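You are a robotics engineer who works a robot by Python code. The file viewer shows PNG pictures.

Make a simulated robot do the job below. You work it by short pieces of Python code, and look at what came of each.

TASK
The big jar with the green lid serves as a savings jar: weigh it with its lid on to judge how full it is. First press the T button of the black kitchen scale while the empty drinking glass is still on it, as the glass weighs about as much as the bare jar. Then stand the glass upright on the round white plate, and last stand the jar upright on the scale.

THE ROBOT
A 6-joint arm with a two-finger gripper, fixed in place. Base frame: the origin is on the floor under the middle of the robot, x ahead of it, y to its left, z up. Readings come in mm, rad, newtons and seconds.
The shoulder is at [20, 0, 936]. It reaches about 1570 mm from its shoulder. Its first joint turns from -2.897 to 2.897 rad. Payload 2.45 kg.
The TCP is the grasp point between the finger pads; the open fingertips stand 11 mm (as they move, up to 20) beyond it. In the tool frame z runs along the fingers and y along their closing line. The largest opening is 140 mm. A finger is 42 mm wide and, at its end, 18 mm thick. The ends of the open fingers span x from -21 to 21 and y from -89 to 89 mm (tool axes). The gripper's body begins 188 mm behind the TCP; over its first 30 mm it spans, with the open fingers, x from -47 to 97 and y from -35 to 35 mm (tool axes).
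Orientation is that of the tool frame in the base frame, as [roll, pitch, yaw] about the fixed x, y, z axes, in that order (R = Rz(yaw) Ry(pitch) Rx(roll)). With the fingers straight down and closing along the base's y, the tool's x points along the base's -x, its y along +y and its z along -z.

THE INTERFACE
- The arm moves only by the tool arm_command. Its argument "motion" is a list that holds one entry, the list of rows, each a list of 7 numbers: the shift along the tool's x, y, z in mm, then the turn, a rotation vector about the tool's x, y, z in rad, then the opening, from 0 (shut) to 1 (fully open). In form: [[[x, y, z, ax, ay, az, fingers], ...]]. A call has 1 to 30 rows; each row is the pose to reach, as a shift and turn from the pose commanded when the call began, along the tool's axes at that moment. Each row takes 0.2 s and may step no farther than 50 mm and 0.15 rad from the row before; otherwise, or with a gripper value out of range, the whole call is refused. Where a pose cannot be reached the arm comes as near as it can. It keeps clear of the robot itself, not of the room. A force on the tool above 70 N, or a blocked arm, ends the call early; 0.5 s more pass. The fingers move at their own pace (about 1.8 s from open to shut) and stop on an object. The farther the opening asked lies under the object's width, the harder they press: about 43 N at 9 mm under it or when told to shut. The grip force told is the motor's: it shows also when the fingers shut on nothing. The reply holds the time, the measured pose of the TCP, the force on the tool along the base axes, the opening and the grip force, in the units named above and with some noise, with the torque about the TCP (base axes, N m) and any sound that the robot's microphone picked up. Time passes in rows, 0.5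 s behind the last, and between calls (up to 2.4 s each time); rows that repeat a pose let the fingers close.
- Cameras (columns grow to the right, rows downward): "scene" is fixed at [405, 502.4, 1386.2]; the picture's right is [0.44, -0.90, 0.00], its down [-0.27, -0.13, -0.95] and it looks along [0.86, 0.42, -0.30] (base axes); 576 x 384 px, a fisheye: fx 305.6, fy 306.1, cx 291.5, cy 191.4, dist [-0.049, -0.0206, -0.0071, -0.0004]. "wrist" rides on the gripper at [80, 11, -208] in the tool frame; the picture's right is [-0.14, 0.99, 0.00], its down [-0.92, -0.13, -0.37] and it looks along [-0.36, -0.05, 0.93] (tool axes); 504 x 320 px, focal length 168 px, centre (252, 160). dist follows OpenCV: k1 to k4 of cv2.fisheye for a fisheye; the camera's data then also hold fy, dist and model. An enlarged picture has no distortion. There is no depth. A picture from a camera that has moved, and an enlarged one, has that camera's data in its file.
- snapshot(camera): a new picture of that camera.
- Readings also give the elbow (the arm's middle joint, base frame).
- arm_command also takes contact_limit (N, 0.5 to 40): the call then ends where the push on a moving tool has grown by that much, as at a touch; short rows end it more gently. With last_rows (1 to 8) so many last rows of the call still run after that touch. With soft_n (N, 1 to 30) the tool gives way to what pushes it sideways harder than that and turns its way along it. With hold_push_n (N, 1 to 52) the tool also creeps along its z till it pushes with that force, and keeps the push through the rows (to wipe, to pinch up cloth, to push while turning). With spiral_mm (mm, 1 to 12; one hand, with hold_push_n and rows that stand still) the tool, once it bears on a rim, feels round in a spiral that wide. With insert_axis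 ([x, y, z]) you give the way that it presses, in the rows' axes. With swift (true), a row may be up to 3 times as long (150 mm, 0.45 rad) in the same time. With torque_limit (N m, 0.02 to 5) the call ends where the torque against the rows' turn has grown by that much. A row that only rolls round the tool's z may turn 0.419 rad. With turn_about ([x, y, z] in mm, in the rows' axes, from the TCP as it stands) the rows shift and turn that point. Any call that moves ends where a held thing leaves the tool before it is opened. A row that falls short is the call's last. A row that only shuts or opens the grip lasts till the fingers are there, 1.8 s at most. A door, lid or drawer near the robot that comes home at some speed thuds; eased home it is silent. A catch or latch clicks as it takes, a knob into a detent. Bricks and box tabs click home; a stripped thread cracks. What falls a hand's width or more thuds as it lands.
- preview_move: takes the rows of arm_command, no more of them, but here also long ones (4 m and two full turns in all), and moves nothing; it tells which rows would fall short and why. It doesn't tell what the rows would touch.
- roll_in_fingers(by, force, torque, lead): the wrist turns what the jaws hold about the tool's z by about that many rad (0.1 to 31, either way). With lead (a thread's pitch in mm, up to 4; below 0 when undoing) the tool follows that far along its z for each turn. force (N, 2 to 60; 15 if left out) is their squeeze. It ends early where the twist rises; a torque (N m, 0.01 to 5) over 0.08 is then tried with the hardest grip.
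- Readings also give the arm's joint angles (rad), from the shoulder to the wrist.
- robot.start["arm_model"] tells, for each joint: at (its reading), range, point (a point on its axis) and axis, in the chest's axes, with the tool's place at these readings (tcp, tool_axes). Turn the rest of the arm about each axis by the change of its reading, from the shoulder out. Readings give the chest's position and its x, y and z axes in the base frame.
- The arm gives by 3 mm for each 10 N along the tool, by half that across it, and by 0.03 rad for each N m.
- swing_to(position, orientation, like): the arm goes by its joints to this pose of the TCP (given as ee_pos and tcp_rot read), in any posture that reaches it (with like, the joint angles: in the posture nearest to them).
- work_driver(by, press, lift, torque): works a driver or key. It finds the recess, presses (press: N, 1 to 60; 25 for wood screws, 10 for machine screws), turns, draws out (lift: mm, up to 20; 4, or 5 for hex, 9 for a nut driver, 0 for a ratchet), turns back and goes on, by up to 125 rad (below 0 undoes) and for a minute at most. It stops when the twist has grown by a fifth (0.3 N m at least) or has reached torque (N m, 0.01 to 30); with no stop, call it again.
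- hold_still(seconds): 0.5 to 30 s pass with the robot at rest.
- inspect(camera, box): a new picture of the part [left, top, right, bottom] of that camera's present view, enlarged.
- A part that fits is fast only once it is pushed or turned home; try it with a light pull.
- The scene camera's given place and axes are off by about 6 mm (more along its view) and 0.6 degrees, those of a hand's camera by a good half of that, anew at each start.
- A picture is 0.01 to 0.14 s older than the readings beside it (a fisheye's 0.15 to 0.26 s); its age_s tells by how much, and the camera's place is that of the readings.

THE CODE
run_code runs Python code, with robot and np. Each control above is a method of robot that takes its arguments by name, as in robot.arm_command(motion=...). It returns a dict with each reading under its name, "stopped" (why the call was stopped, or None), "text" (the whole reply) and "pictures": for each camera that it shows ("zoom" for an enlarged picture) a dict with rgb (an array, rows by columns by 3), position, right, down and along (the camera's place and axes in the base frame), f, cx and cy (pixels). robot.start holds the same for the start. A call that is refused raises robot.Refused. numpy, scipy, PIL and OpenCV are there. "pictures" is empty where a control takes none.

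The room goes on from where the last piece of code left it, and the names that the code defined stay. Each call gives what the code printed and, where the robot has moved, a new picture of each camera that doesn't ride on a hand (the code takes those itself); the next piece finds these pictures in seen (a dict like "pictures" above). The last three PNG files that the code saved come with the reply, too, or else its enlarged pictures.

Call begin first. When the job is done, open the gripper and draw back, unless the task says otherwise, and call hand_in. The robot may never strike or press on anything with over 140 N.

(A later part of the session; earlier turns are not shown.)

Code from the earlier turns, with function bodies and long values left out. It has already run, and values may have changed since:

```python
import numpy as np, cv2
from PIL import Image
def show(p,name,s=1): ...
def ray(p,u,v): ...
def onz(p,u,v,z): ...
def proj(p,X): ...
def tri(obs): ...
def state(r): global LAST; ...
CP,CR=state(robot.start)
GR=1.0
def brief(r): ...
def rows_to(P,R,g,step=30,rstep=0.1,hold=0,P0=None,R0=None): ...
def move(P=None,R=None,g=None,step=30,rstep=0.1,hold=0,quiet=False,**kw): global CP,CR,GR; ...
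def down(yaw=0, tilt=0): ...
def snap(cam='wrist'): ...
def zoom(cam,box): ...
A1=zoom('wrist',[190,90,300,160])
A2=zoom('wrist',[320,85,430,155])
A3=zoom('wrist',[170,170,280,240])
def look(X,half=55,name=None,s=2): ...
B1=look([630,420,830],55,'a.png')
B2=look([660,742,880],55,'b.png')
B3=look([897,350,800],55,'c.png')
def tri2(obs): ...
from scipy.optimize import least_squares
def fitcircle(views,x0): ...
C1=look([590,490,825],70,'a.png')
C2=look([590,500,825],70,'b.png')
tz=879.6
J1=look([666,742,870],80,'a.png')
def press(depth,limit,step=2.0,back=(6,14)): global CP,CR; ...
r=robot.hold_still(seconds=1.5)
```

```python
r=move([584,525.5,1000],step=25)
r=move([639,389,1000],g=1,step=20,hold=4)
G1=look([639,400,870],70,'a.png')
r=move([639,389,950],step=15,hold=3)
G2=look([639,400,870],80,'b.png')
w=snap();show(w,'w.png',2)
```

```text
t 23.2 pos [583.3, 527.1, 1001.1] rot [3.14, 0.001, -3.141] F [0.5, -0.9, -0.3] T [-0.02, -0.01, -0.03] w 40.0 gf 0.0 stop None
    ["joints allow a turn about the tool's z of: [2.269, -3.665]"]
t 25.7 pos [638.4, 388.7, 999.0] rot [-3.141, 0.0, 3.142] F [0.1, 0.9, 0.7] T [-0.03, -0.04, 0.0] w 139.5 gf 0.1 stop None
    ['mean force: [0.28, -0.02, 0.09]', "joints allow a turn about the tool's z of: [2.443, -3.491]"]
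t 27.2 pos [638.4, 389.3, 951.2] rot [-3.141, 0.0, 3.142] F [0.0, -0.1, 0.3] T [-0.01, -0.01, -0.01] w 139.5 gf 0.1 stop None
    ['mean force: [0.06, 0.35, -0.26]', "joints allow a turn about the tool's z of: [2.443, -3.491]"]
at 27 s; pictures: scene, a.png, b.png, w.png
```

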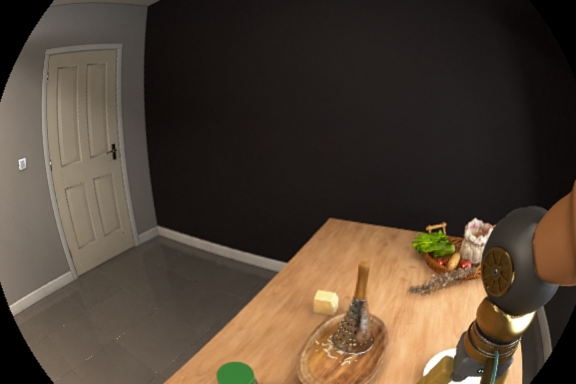

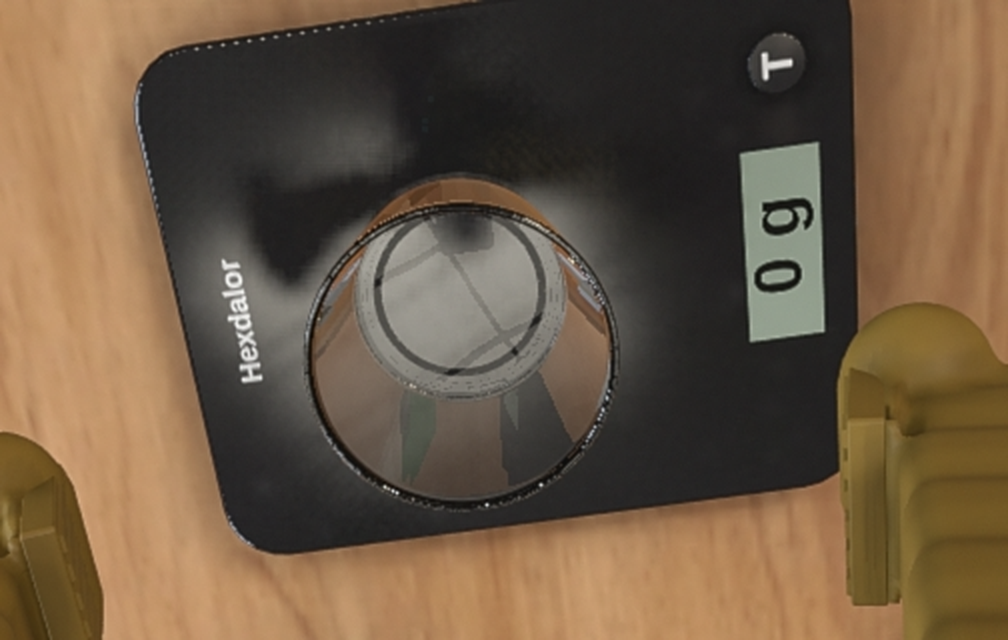

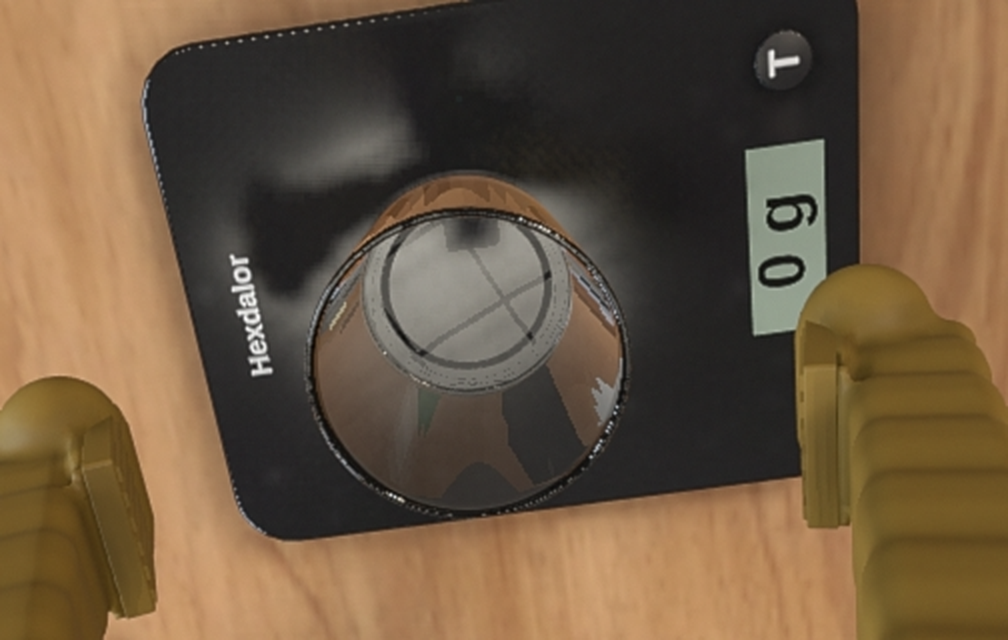

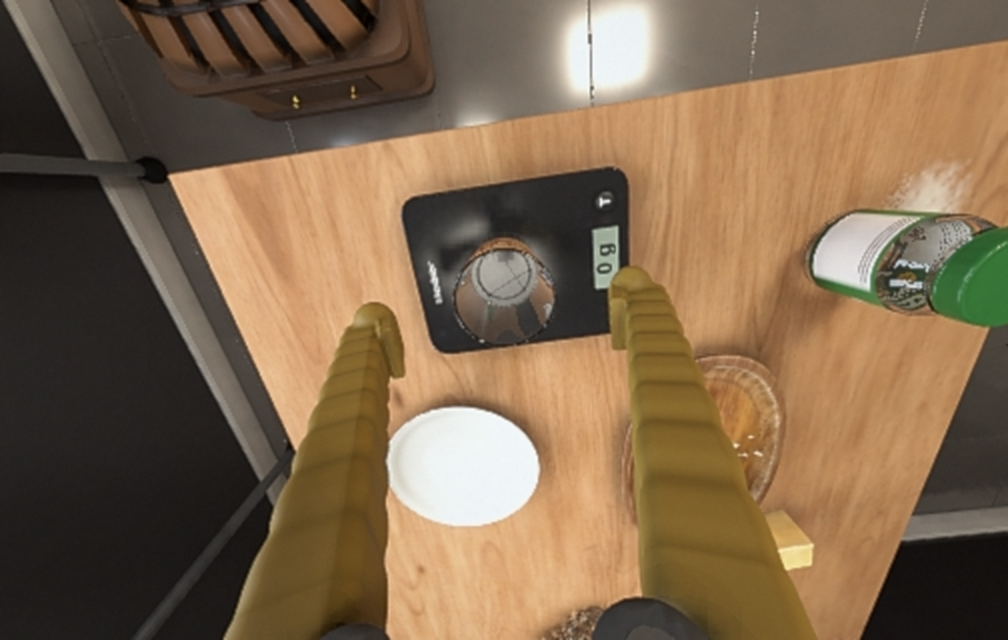

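```python
rimviews=[(A1,[(281,440),(420,307),(574,455),(433,591),(320,350),(530,555),(520,343),(318,540)]),(B1,[(135,410),(250,302),(429,470),(320,577),(175,520),(380,360)]),
(G1,[(304,360),(460,201),(620,355),(465,511),(350,248),(574,248),(574,467),(350,467)]),(G2,[(305,365),(468,208),(631,365),(468,519)])]
print(fitcircle(rimviews,[640,400,910,40]))
print(fitcircle(rimviews[1:],[640,400,910,40]))
for v in rimviews:
    P=np.array([onz(v[0],a/2,b/2,915) for a,b in v[1]])
    s=least_squares(lambda x:np.hypot(*(P[:,:2]-x[:2]).T)-x[2],[640,390,40]);print(s.x)
P3=look([890,299,815],55,'c.png')
```

```text
(array([638.632, 388.732, 916.   ,  39.591]), np.float64(1.0387507879382407))
(array([638.699, 388.475, 915.653,  39.804]), np.float64(1.1862417893207808))
[638.92  388.981  39.316]
[640.375 388.025  40.388]
[638.382 387.584  39.727]
[637.854 390.498  39.405]
at 27 s; pictures: c.png
```

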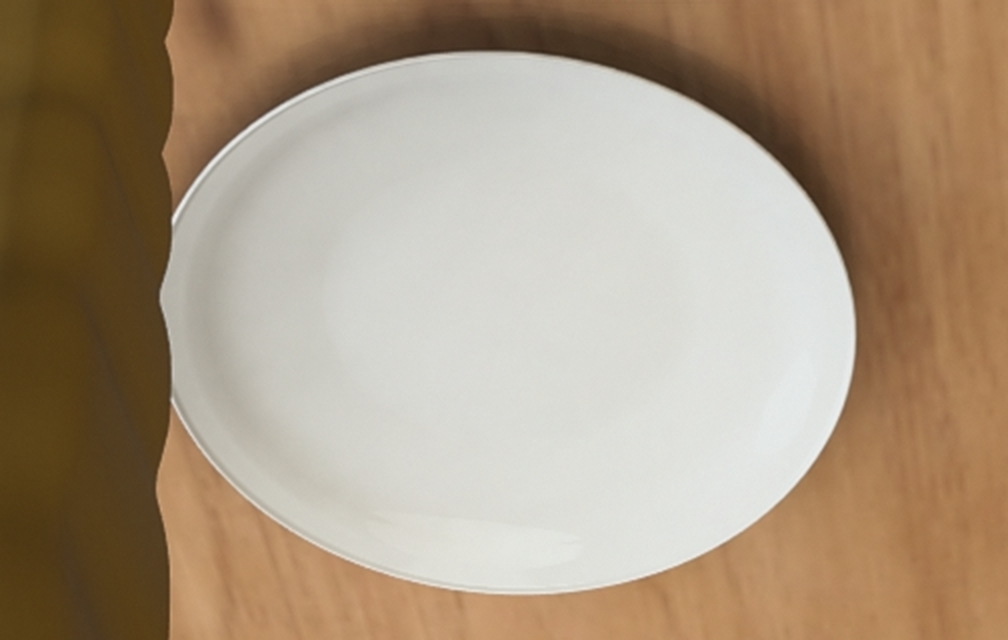

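```python
print(fitcircle([(A3,[(250,305),(495,97),(768,320),(525,530),(320,157),(690,168),(690,474),(330,464)]),(B3,[(88,315),(290,148),(605,390),(163,470),(130,211)]),(P3,[(490,50),(856,330),(525,595),(173,215),(173,405),(300,96),(750,135),(750,522),(300,537)])],[890,350,820,90]))
r=move([638.8,389.3,892],g=110/140,step=10,hold=2,contact_limit=6)
r=move(g=86/140,hold=2)
G3=look([639,400,890],80,'a.png')
for wd in (80,76,72):
    r=move(g=wd/140,hold=2)
    if r['grip_force']>14: break
G4=look([639,400,890],80,'b.png')
```

```text
(array([890.843, 298.892, 825.877,  99.82 ]), np.float64(1.4193171540180236))
t 30.2 pos [639.2, 389.9, 892.3] rot [-3.141, 0.0, 3.142] F [-0.9, 0.1, 0.2] T [0.01, -0.01, -0.01] w 109.5 gf 0.0 stop None
    ['mean force: [-0.13, -0.1, -0.34]', "joints allow a turn about the tool's z of: [2.443, -3.491]"]
t 31.3 pos [639.2, 390.0, 892.0] rot [-3.141, 0.0, 3.142] F [0.3, 0.6, -0.3] T [-0.02, 0.01, 0.0] w 85.6 gf 0.1 stop None
    ['mean force: [-0.04, 0.18, 0.08]', "joints allow a turn about the tool's z of: [2.443, -3.491]"]
t 32.7 pos [639.4, 390.0, 892.6] rot [-3.141, 0.0, 3.142] F [0.3, -0.3, 0.4] T [-0.04, 0.0, 0.03] w 82.8 gf 12.2 stop None
    ['mean force: [0.01, -0.36, 0.44]', "joints allow a turn about the tool's z of: [2.443, -3.491]"]
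t 33.9 pos [639.4, 390.0, 892.6] rot [-3.141, 0.0, 3.142] F [-0.1, -0.6, 1.0] T [0.01, 0.01, -0.01] w 82.8 gf 24.5 stop None
    ['mean force: [-0.37, -0.15, 1.07]', "joints allow a turn about the tool's z of: [2.443, -3.491]"]
at 34 s; pictures: scene, a.png, b.png
```

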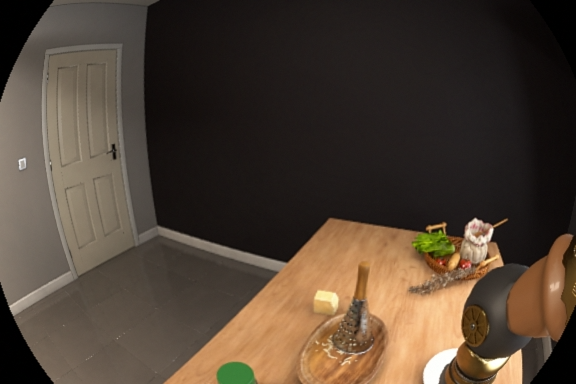

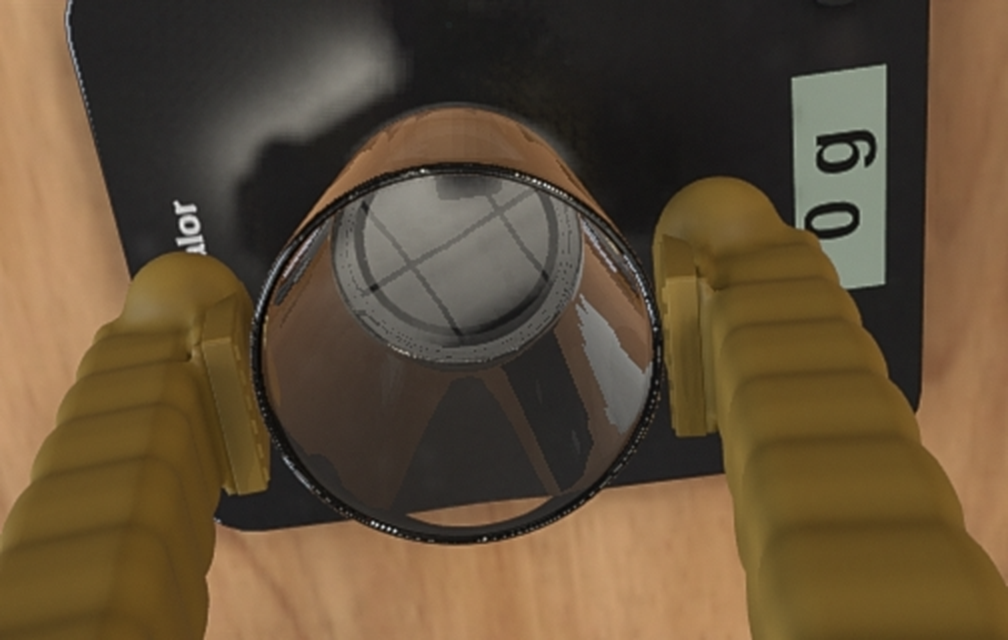

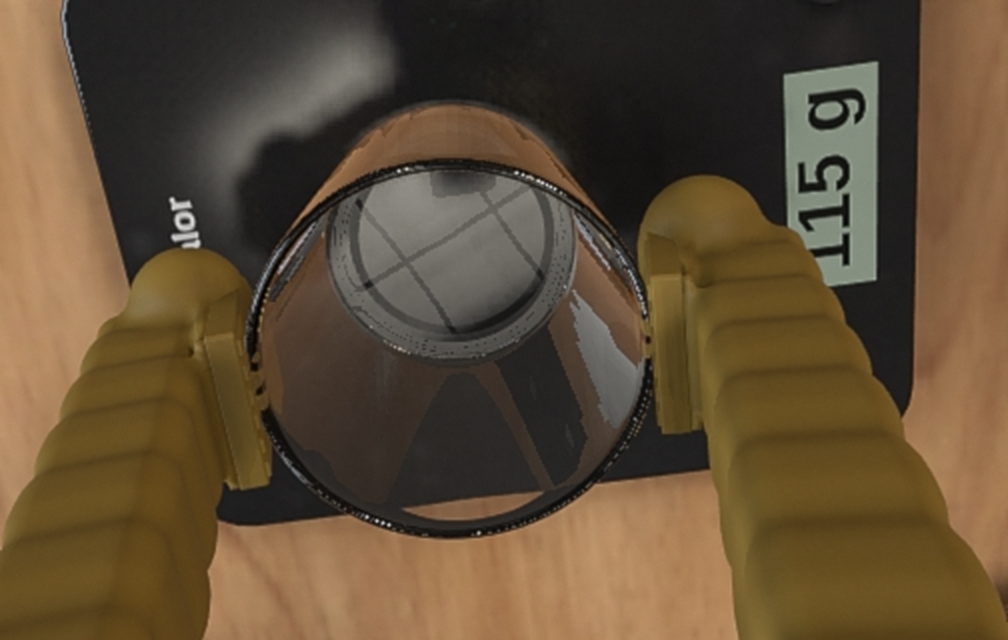

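```python
r=move(CP+[0,0,8],step=2,hold=3)
r=robot.hold_still(seconds=1.5); brief(r)
G5=look([639,400,898],80,'a.png')
```

```text
t 35.4 pos [637.9, 390.1, 900.3] rot [-3.141, 0.0, 3.142] F [-0.1, -1.2, -3.1] T [-0.03, 0.0, 0.0] w 82.8 gf 24.0 stop None
    ['mean force: [-0.16, 0.22, -2.46]', "joints allow a turn about the tool's z of: [2.443, -3.491]"]
t 36.9 pos [637.8, 390.1, 900.3] rot [-3.141, 0.0, 3.142] F [0.9, -0.2, -2.7] T [-0.01, -0.02, -0.01] w 82.8 gf 24.2 stop None
    ['mean force: [0.09, 0.01, -2.59]']
at 37 s; pictures: scene, a.png
```

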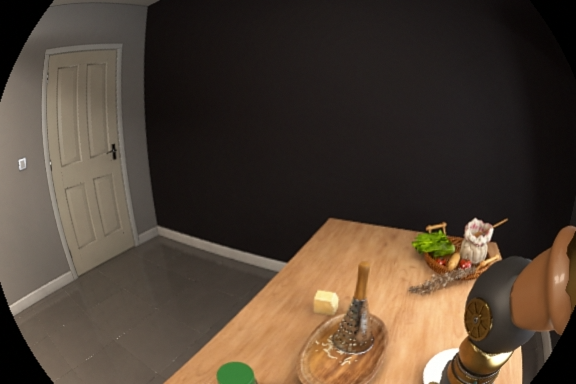

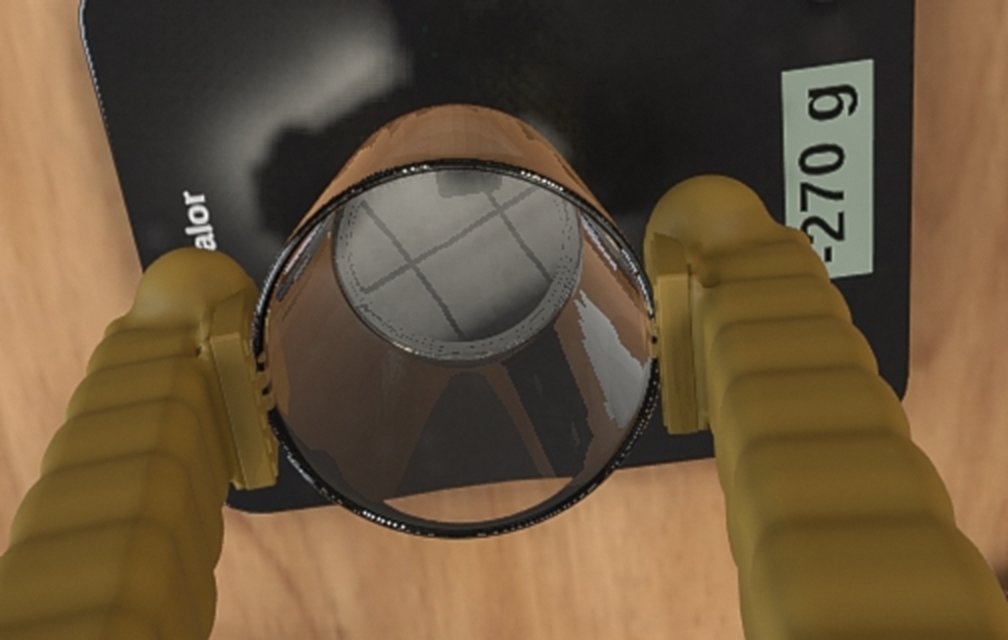

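```python
r=move([638.8,389.3,935],step=8,quiet=True)
r=move([891,299,935],step=12,hold=3)
G6=look([891,305,880],100,'a.png')
```

```text
t 43.5 pos [891.9, 296.7, 934.1] rot [-3.141, 0.0, 3.142] F [0.0, -0.2, -2.8] T [0.01, -0.02, 0.0] w 82.8 gf 25.0 stop None
    ['mean force: [0.17, 0.0, -2.57]', "joints allow a turn about the tool's z of: [2.618, -3.316]"]
at 44 s; pictures: scene, a.png
```

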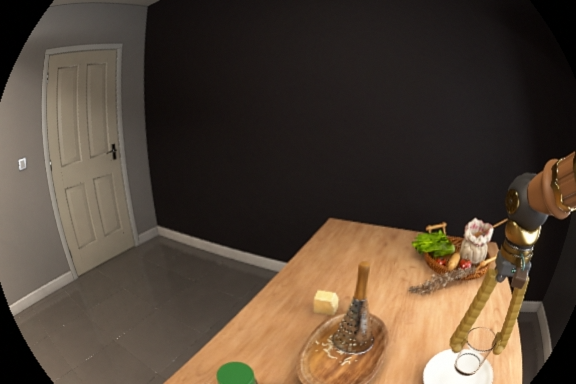

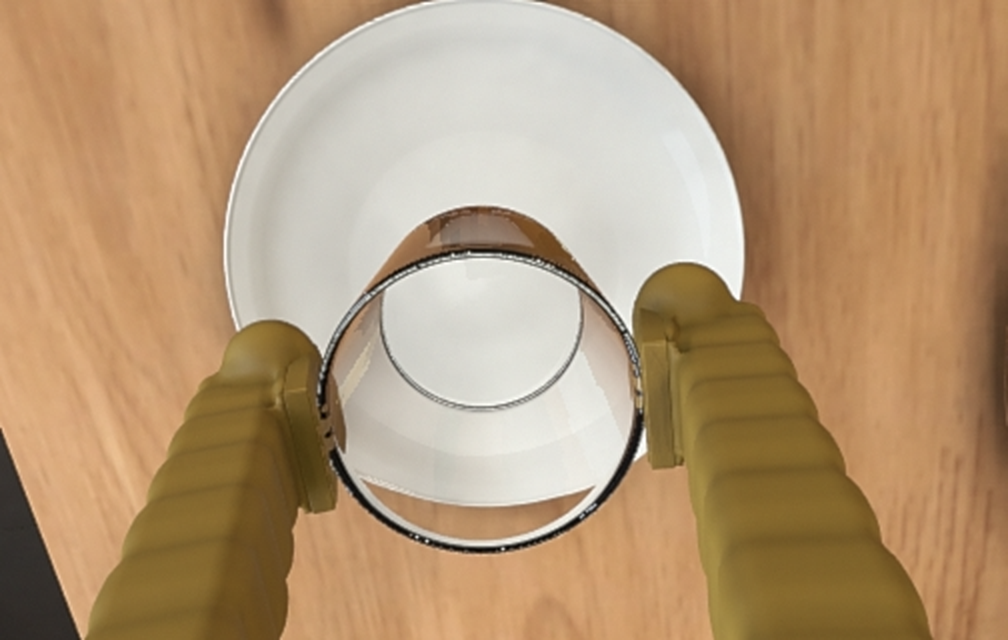

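```python
pv=[(A3,[(250,305),(495,97),(768,320),(525,530),(320,157),(690,168),(690,474),(330,464)]),(B3,[(88,315),(290,148),(605,390),(163,470),(130,211)]),(P3,[(490,50),(856,330),(525,595),(173,215),(173,405),(300,96),(750,135),(750,522),(300,537)]),
(G6,[(223,250),(745,250),(490,506),(420,3),(300,72),(670,66),(237,325)])]
c,_=fitcircle(pv,[890,350,820,90]);print(c,_)
r=move([c[0],c[1],900],step=6,hold=2,contact_limit=3)
r=move([c[0],c[1],868],step=1.2,contact_limit=2.5)
r=robot.hold_still(seconds=1); brief(r)
G7=look([891,305,860],100,'a.png')
```

```text
[890.568 298.842 826.046  99.614] 1.3132861752832674
t 45.5 pos [890.5, 299.0, 899.8] rot [-3.141, 0.0, 3.142] F [0.8, 0.9, -2.6] T [0.0, 0.0, 0.02] w 82.8 gf 23.6 stop None
    ['mean force: [0.01, -0.3, -2.25]', "joints allow a turn about the tool's z of: [2.618, -3.316]"]
t 49.8 pos [890.6, 298.6, 881.0] rot [-3.141, 0.0, 3.142] F [0.3, -0.1, -2.0] T [0.04, 0.03, 0.01] w 82.8 gf 24.5 stop stopped in row 19: the force on the tool changed by as much as was asked; the commanded pose now lies on the row's line, as far along as the tool got
    ["joints allow a turn about the tool's z of: [2.618, -3.316]", "stopped in row 19: the force on the tool changed by as much as was asked; the commanded pose now lies on the row's line, as far along as the tool got"]
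t 50.8 pos [890.6, 298.7, 881.0] rot [-3.141, 0.0, 3.142] F [0.8, 0.6, -2.6] T [0.01, -0.01, -0.01] w 82.8 gf 24.5 stop None
    ['mean force: [-0.22, -0.02, -2.12]']
at 51 s; pictures: scene, a.png
```

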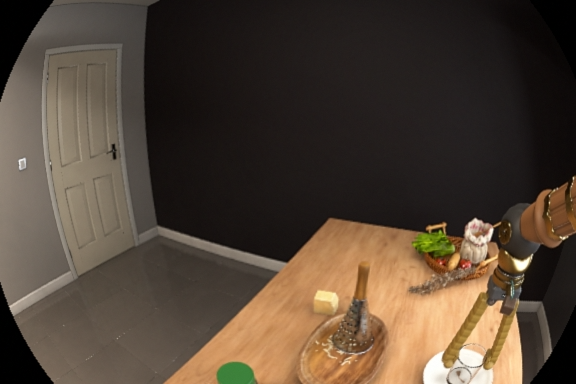

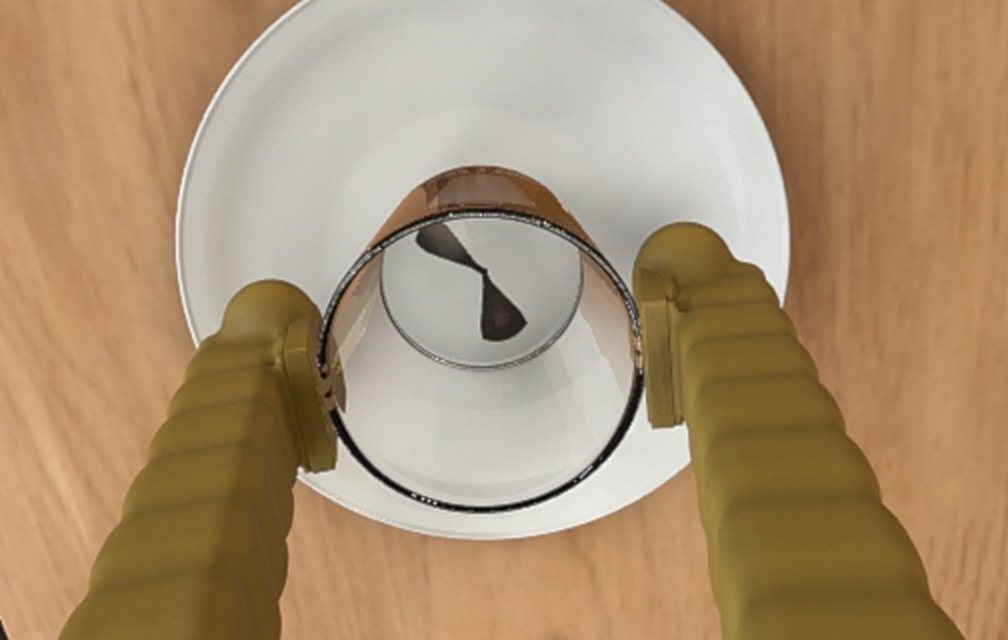

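```python
for i in range(4):
    r=move(CP+[0,0,-0.5],hold=4,quiet=True)
    r=robot.hold_still(seconds=0.8); print(r['ee_pos'],r['mean force'],r['torque'])
    if r['mean force'][2]>-0.7: break
```

```text
[890.6, 298.7, 881.0] [0.18, 0.11, -2.05] [0.06, -0.04, -0.04]
[890.7, 298.7, 881.0] [-0.55, -0.41, 1.22] [0.02, 0.0, 0.01]
at 55 s; pictures: scene
```

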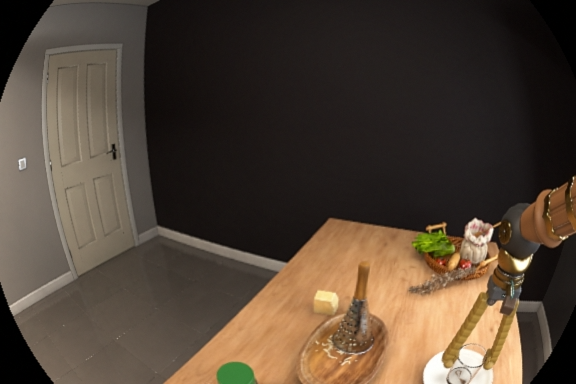

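```python
r=move(g=88/140,hold=2)
r=move(g=120/140,hold=2)
r=move(CP+[0,0,70],step=10,quiet=True)
r=move([CP[0],CP[1],1010],step=20,hold=2)
G8=look([891,300,850],75,'a.png')
z=zoom('scene',[420,304,500,384]);show(z,'b.png')
```

```text
t 55.5 pos [889.9, 299.1, 878.3] rot [-3.141, 0.0, 3.142] F [0.0, 0.1, -0.7] T [-0.01, 0.0, -0.03] w 88.0 gf 0.1 stop None
    ['mean force: [-0.48, -0.06, 0.83]', "joints allow a turn about the tool's z of: [2.618, -3.316]"]
t 57.1 pos [891.8, 298.3, 879.9] rot [-3.141, -0.002, 3.142] F [0.4, 0.0, 0.2] T [-0.03, -0.03, 0.0] w 120.1 gf 0.0 stop None
    ['mean force: [0.02, 0.1, 0.25]', "joints allow a turn about the tool's z of: [2.618, -3.316]"]
t 59.9 pos [891.1, 296.3, 1010.4] rot [-3.141, 0.0, 3.142] F [1.0, 0.1, -0.2] T [0.04, 0.02, 0.04] w 120.1 gf 0.1 stop None
    ['mean force: [-0.44, 0.03, 0.75]', "joints allow a turn about the tool's z of: [2.618, -3.316]"]
at 60 s; pictures: scene, a.png, b.png
```

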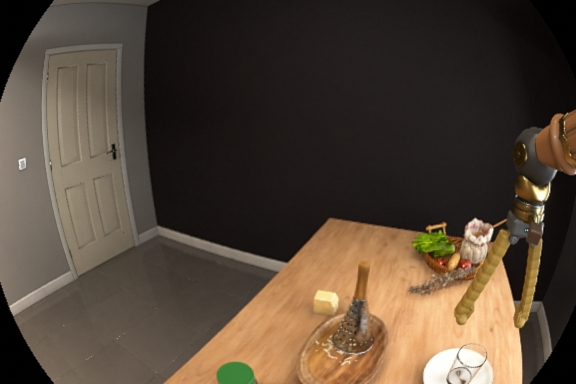

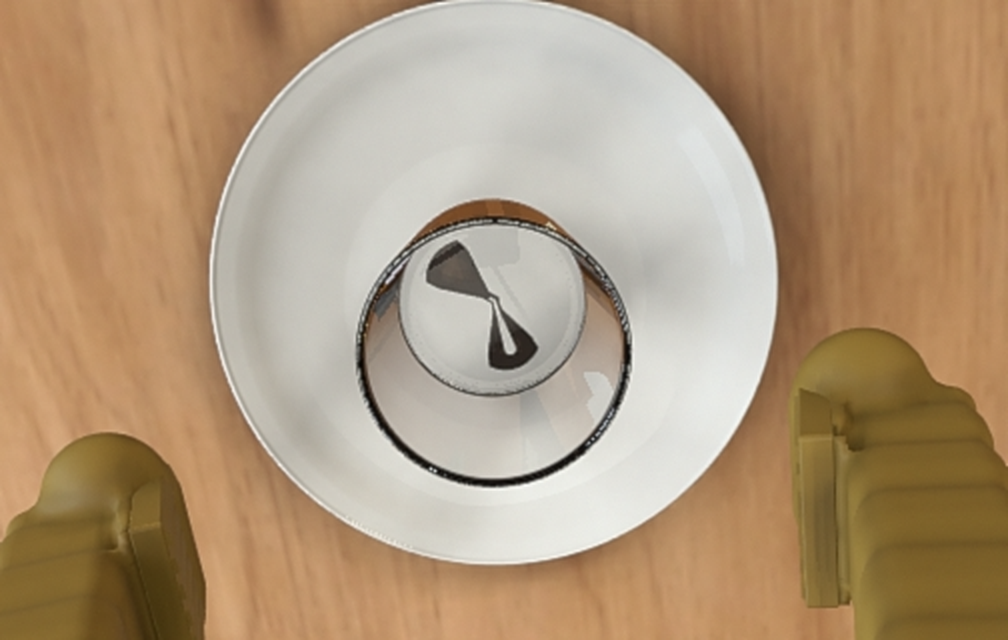

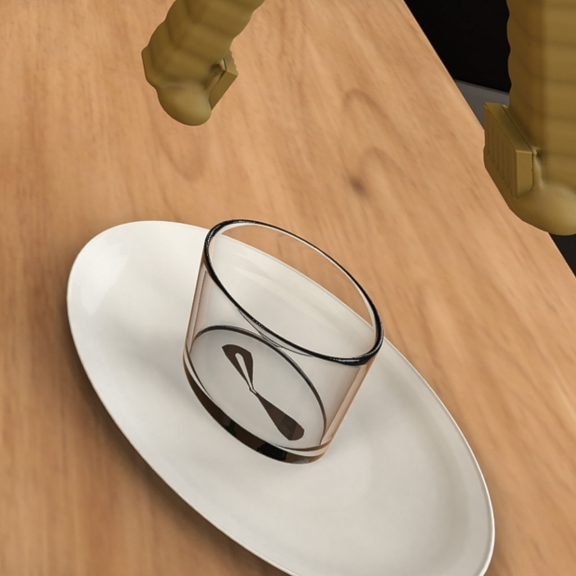

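```python
r=move([660,400,1030],g=1,step=25,hold=3)
E1=look([635,410,822],75,'a.png')
r=move([666,742,1030],step=25,hold=3)
J2=look([666,742,880],70,'b.png')
w=snap();show(w,'w.png',2)
```

```text
t 62.8 pos [658.5, 398.9, 1030.6] rot [-3.141, 0.0, 3.142] F [0.1, -0.2, 0.3] T [0.01, 0.01, -0.01] w 139.9 gf 0.1 stop None
    ['mean force: [-0.02, 0.53, 0.09]', "joints allow a turn about the tool's z of: [2.443, -3.491]"]
t 66.3 pos [665.7, 743.2, 1032.0] rot [-3.141, 0.0, 3.142] F [0.3, 0.0, -0.4] T [0.02, 0.0, 0.0] w 139.9 gf 0.2 stop None
    ['mean force: [0.35, 0.2, 0.11]', "joints allow a turn about the tool's z of: [2.094, -3.84]"]
at 66 s; pictures: scene, a.png, b.png, w.png
```

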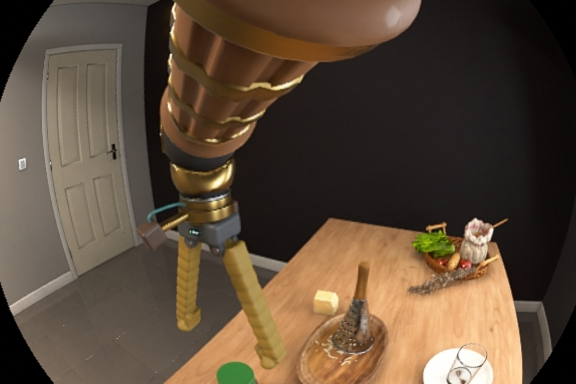

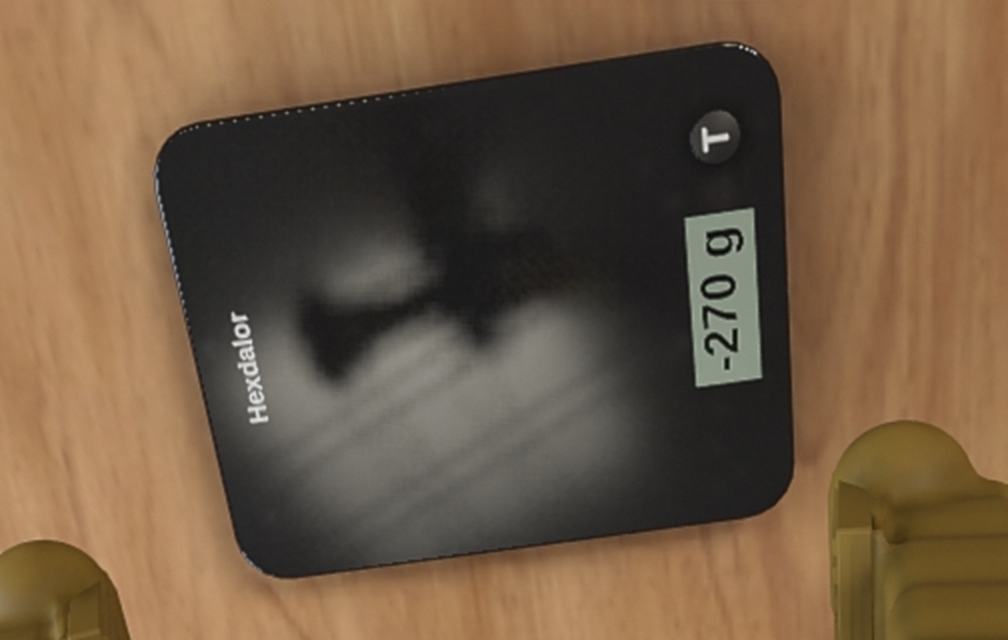

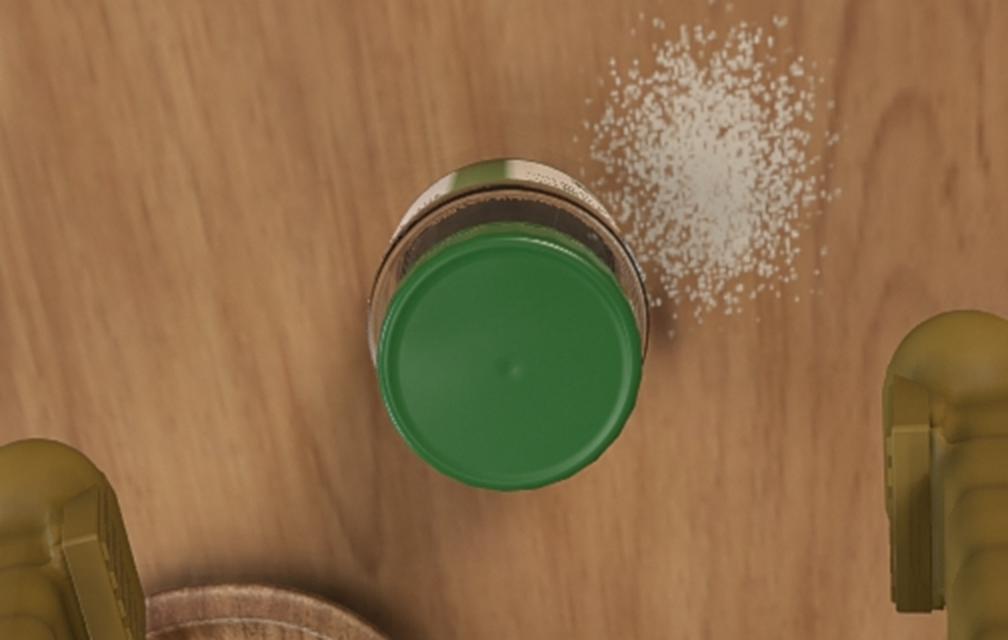

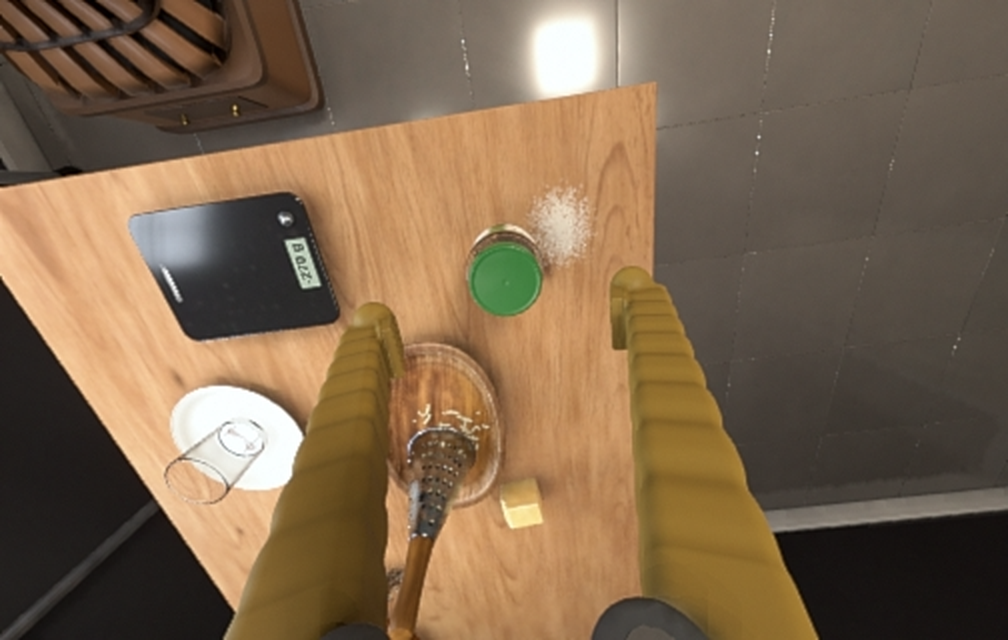

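```python
print(tri2([(A2,624,437),(B2,551,398),(J2,509,368),(J1,815,490)]))
print('scale edges',[onz(E1,u/2,v/2,821) for u,v in [(450,84),(520,548),(195,350),(786,280)]])
def overlay(p,circles,name):
    im=cv2.resize(p['rgb'],None,fx=2,fy=2,interpolation=cv2.INTER_CUBIC).copy()
    for (cx,cy,z,rr),col in circles:
        pts=np.array([proj(p,[cx+rr*np.cos(a),cy+rr*np.sin(a),z])*2 for a in np.linspace(0,2*np.pi,90)])
        cv2.polylines(im,[np.round(pts).astype(np.int32)],True,col,1,cv2.LINE_AA)
    Image.fromarray(im).save(name)
jc=(665.8,743)
cs=[((*jc,930,36),(255,0,0)),((*jc,910,36),(255,255,0)),((*jc,888,42),(0,255,255)),((*jc,865,42),(255,0,255)),((*jc,805,42),(0,0,255))]
overlay(J1,cs,'a.png');overlay(A2,cs,'b.png');overlay(J2,cs,'c.png')
```

```text
(array([666.664, 743.343, 932.612]), [array([ 1.2, -0.2]), array([ 1.7, -2.1]), array([-0.1, -1.6]), array([-5.5,  4.6])])
scale edges [array([554.897, 402.062, 821.   ]), array([723.424, 405.135, 821.   ]), array([630.397, 295.665, 821.   ]), array([635.127, 512.756, 821.   ])]
at 66 s; pictures: a.png, b.png, c.png
```

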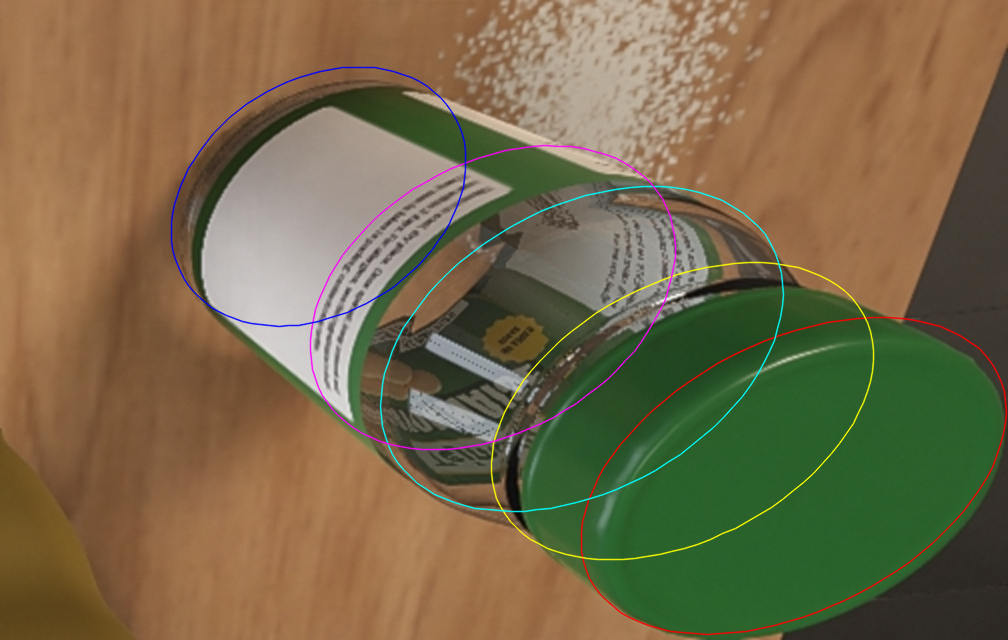

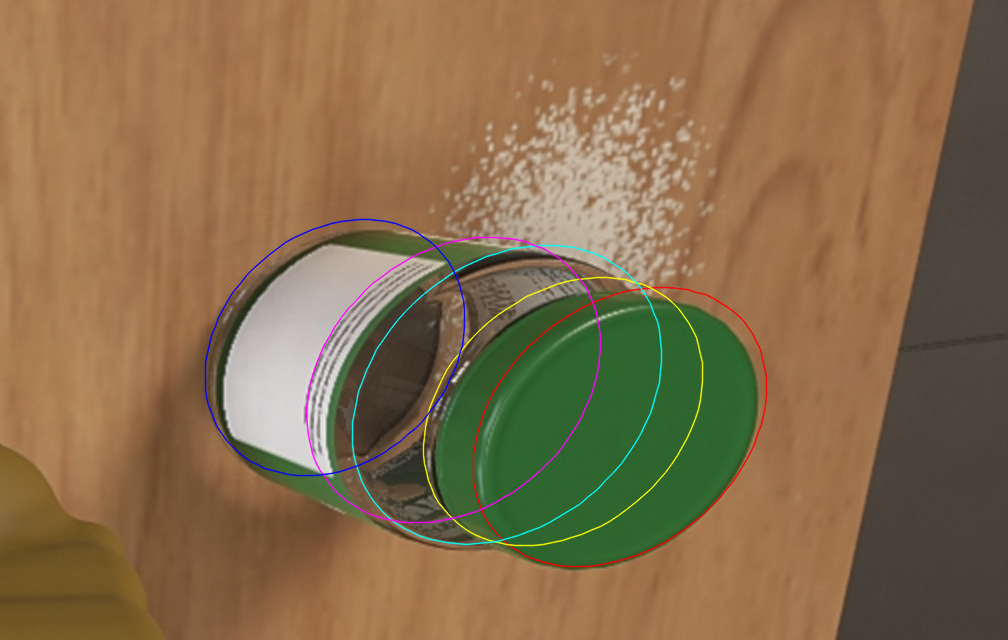

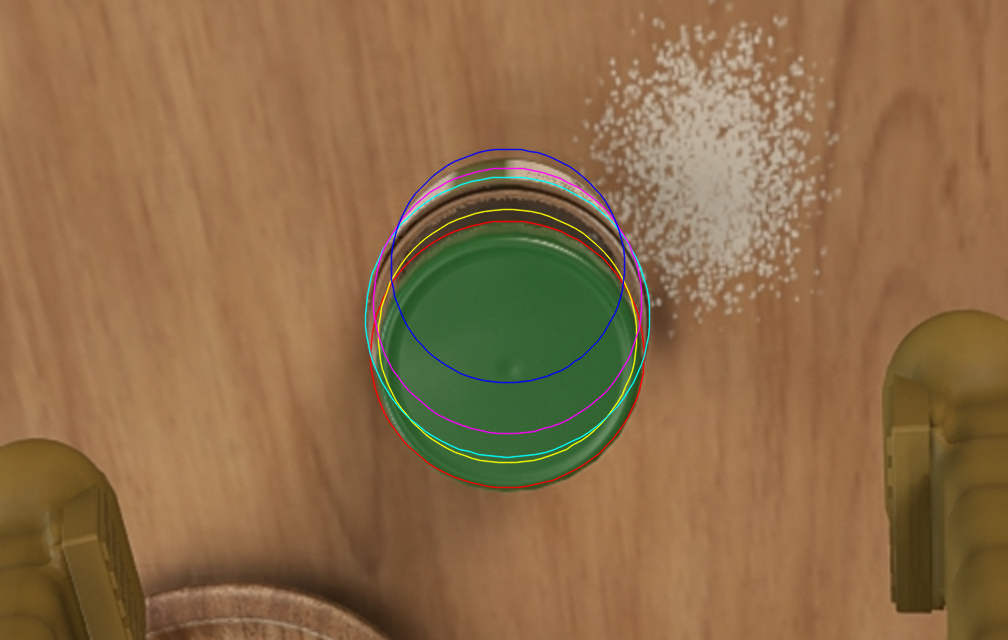

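```python
r=move([667.5,743,955],step=15,hold=2,quiet=True)
r=move([667.5,743,862],step=8,hold=2,contact_limit=6)
J3=look([667,750,890],90,'a.png')
r=move(g=94/140,hold=2)
J4=look([667,750,890],90,'b.png')
```

```text
t 72.4 pos [666.7, 742.4, 863.7] rot [-3.141, 0.0, 3.142] F [0.3, 0.1, 0.7] T [0.01, -0.02, 0.0] w 139.9 gf 0.1 stop None
    ['mean force: [-0.1, 0.26, 0.17]', "joints allow a turn about the tool's z of: [2.094, -3.84]"]
t 74.0 pos [667.4, 743.0, 863.8] rot [-3.141, -0.002, 3.142] F [-0.1, 0.8, -0.1] T [-0.02, 0.02, 0.03] w 94.2 gf 0.5 stop None
    ['mean force: [-0.08, 0.6, 0.12]', "joints allow a turn about the tool's z of: [2.094, -3.84]"]
at 74 s; pictures: scene, a.png, b.png
```

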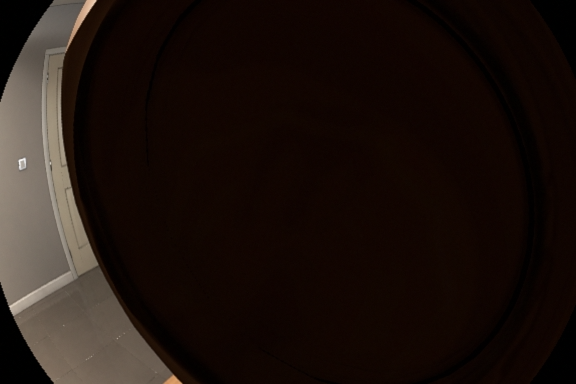

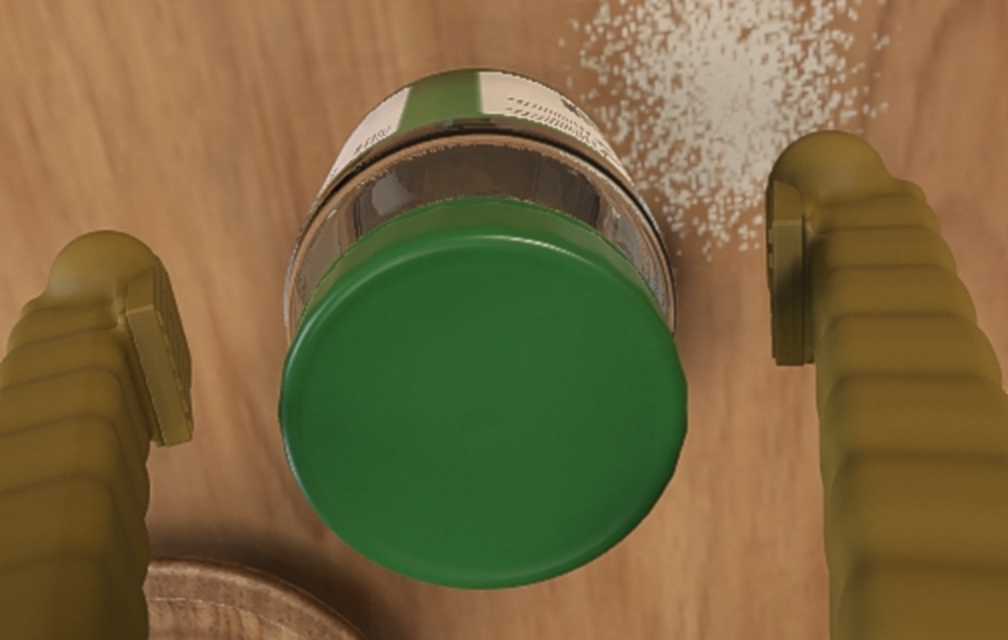

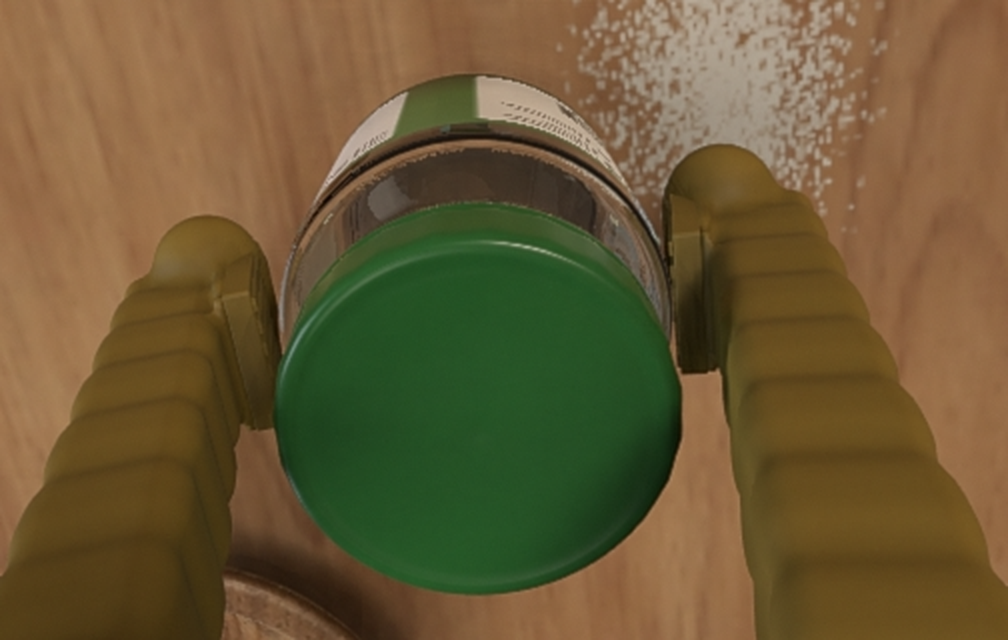

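```python
r=move(g=85/140,hold=2)
r=move(g=76/140,hold=3)
J5=look([667,750,890],90,'a.png')
r=move(CP+[0,0,10],step=1.5,hold=3)
r=robot.hold_still(seconds=1.5); brief(r)
J6=look([667,750,898],90,'b.png')
```

```text
t 75.4 pos [667.5, 743.1, 863.6] rot [-3.139, -0.002, 3.142] F [-0.2, 0.0, 0.2] T [-0.02, 0.01, 0.04] w 90.8 gf 24.9 stop None
    ['mean force: [-0.21, 0.12, 0.91]', "joints allow a turn about the tool's z of: [2.094, -3.84]"]
t 76.8 pos [667.5, 743.1, 863.6] rot [-3.139, -0.002, 3.142] F [-0.7, -0.9, -0.1] T [0.01, -0.01, 0.02] w 90.8 gf 41.4 stop None
    ['mean force: [-0.45, -0.53, 0.18]', "joints allow a turn about the tool's z of: [2.094, -3.84]"]
t 78.9 pos [667.8, 744.6, 873.0] rot [-3.139, -0.002, 3.142] F [-0.7, -0.7, -3.7] T [0.0, 0.01, -0.02] w 90.8 gf 41.4 stop None
    ['mean force: [0.11, 0.08, -4.13]', "joints allow a turn about the tool's z of: [2.094, -3.84]"]
t 80.4 pos [667.8, 744.6, 873.0] rot [-3.139, -0.002, 3.142] F [0.0, -0.2, -4.6] T [0.01, 0.03, 0.02] w 90.8 gf 41.2 stop None
    ['mean force: [-0.17, -0.06, -4.26]']
at 80 s; pictures: scene, a.png, b.png
```

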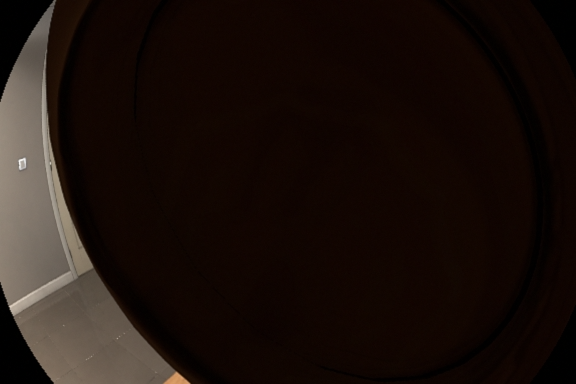

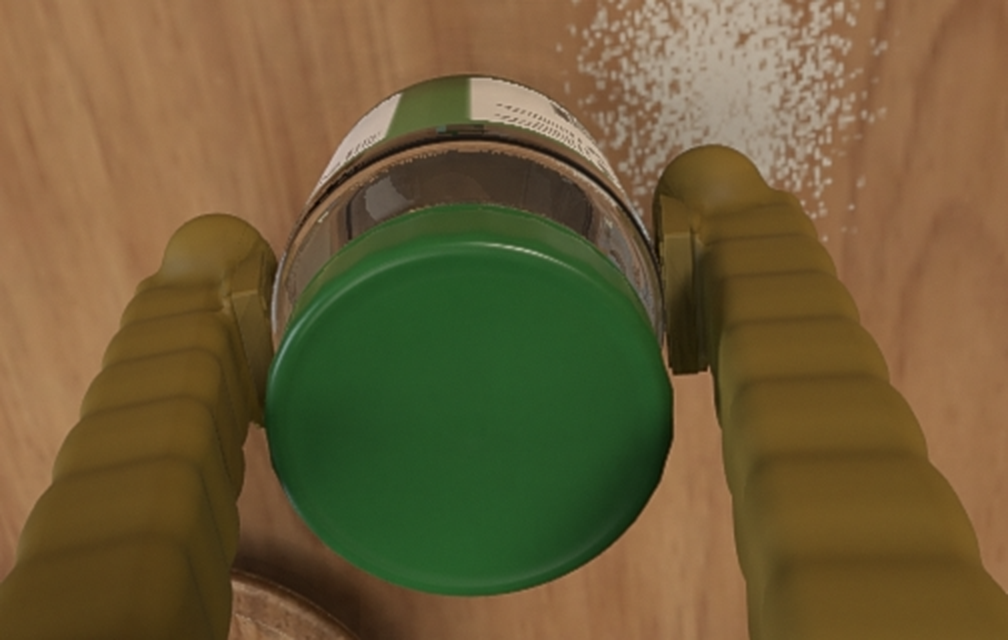

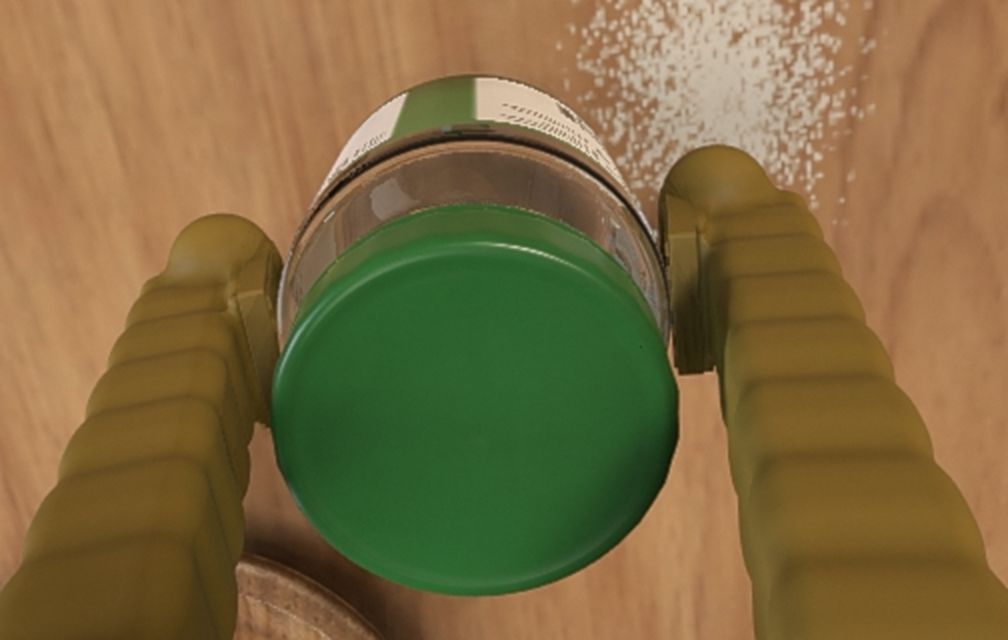

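```python
r=move([667.5,743,930],step=8,quiet=True)
r=move([639,392,930],step=13,hold=3)
K1=look([639,400,900],110,'a.png')
```

```text
t 88.6 pos [637.9, 393.8, 932.9] rot [-3.139, -0.002, 3.142] F [-0.3, 0.9, -4.2] T [-0.02, -0.01, -0.02] w 90.8 gf 41.3 stop None
    ['mean force: [0.11, -0.76, -4.63]', "joints allow a turn about the tool's z of: [2.443, -3.491]"]
at 89 s; pictures: scene, a.png
```

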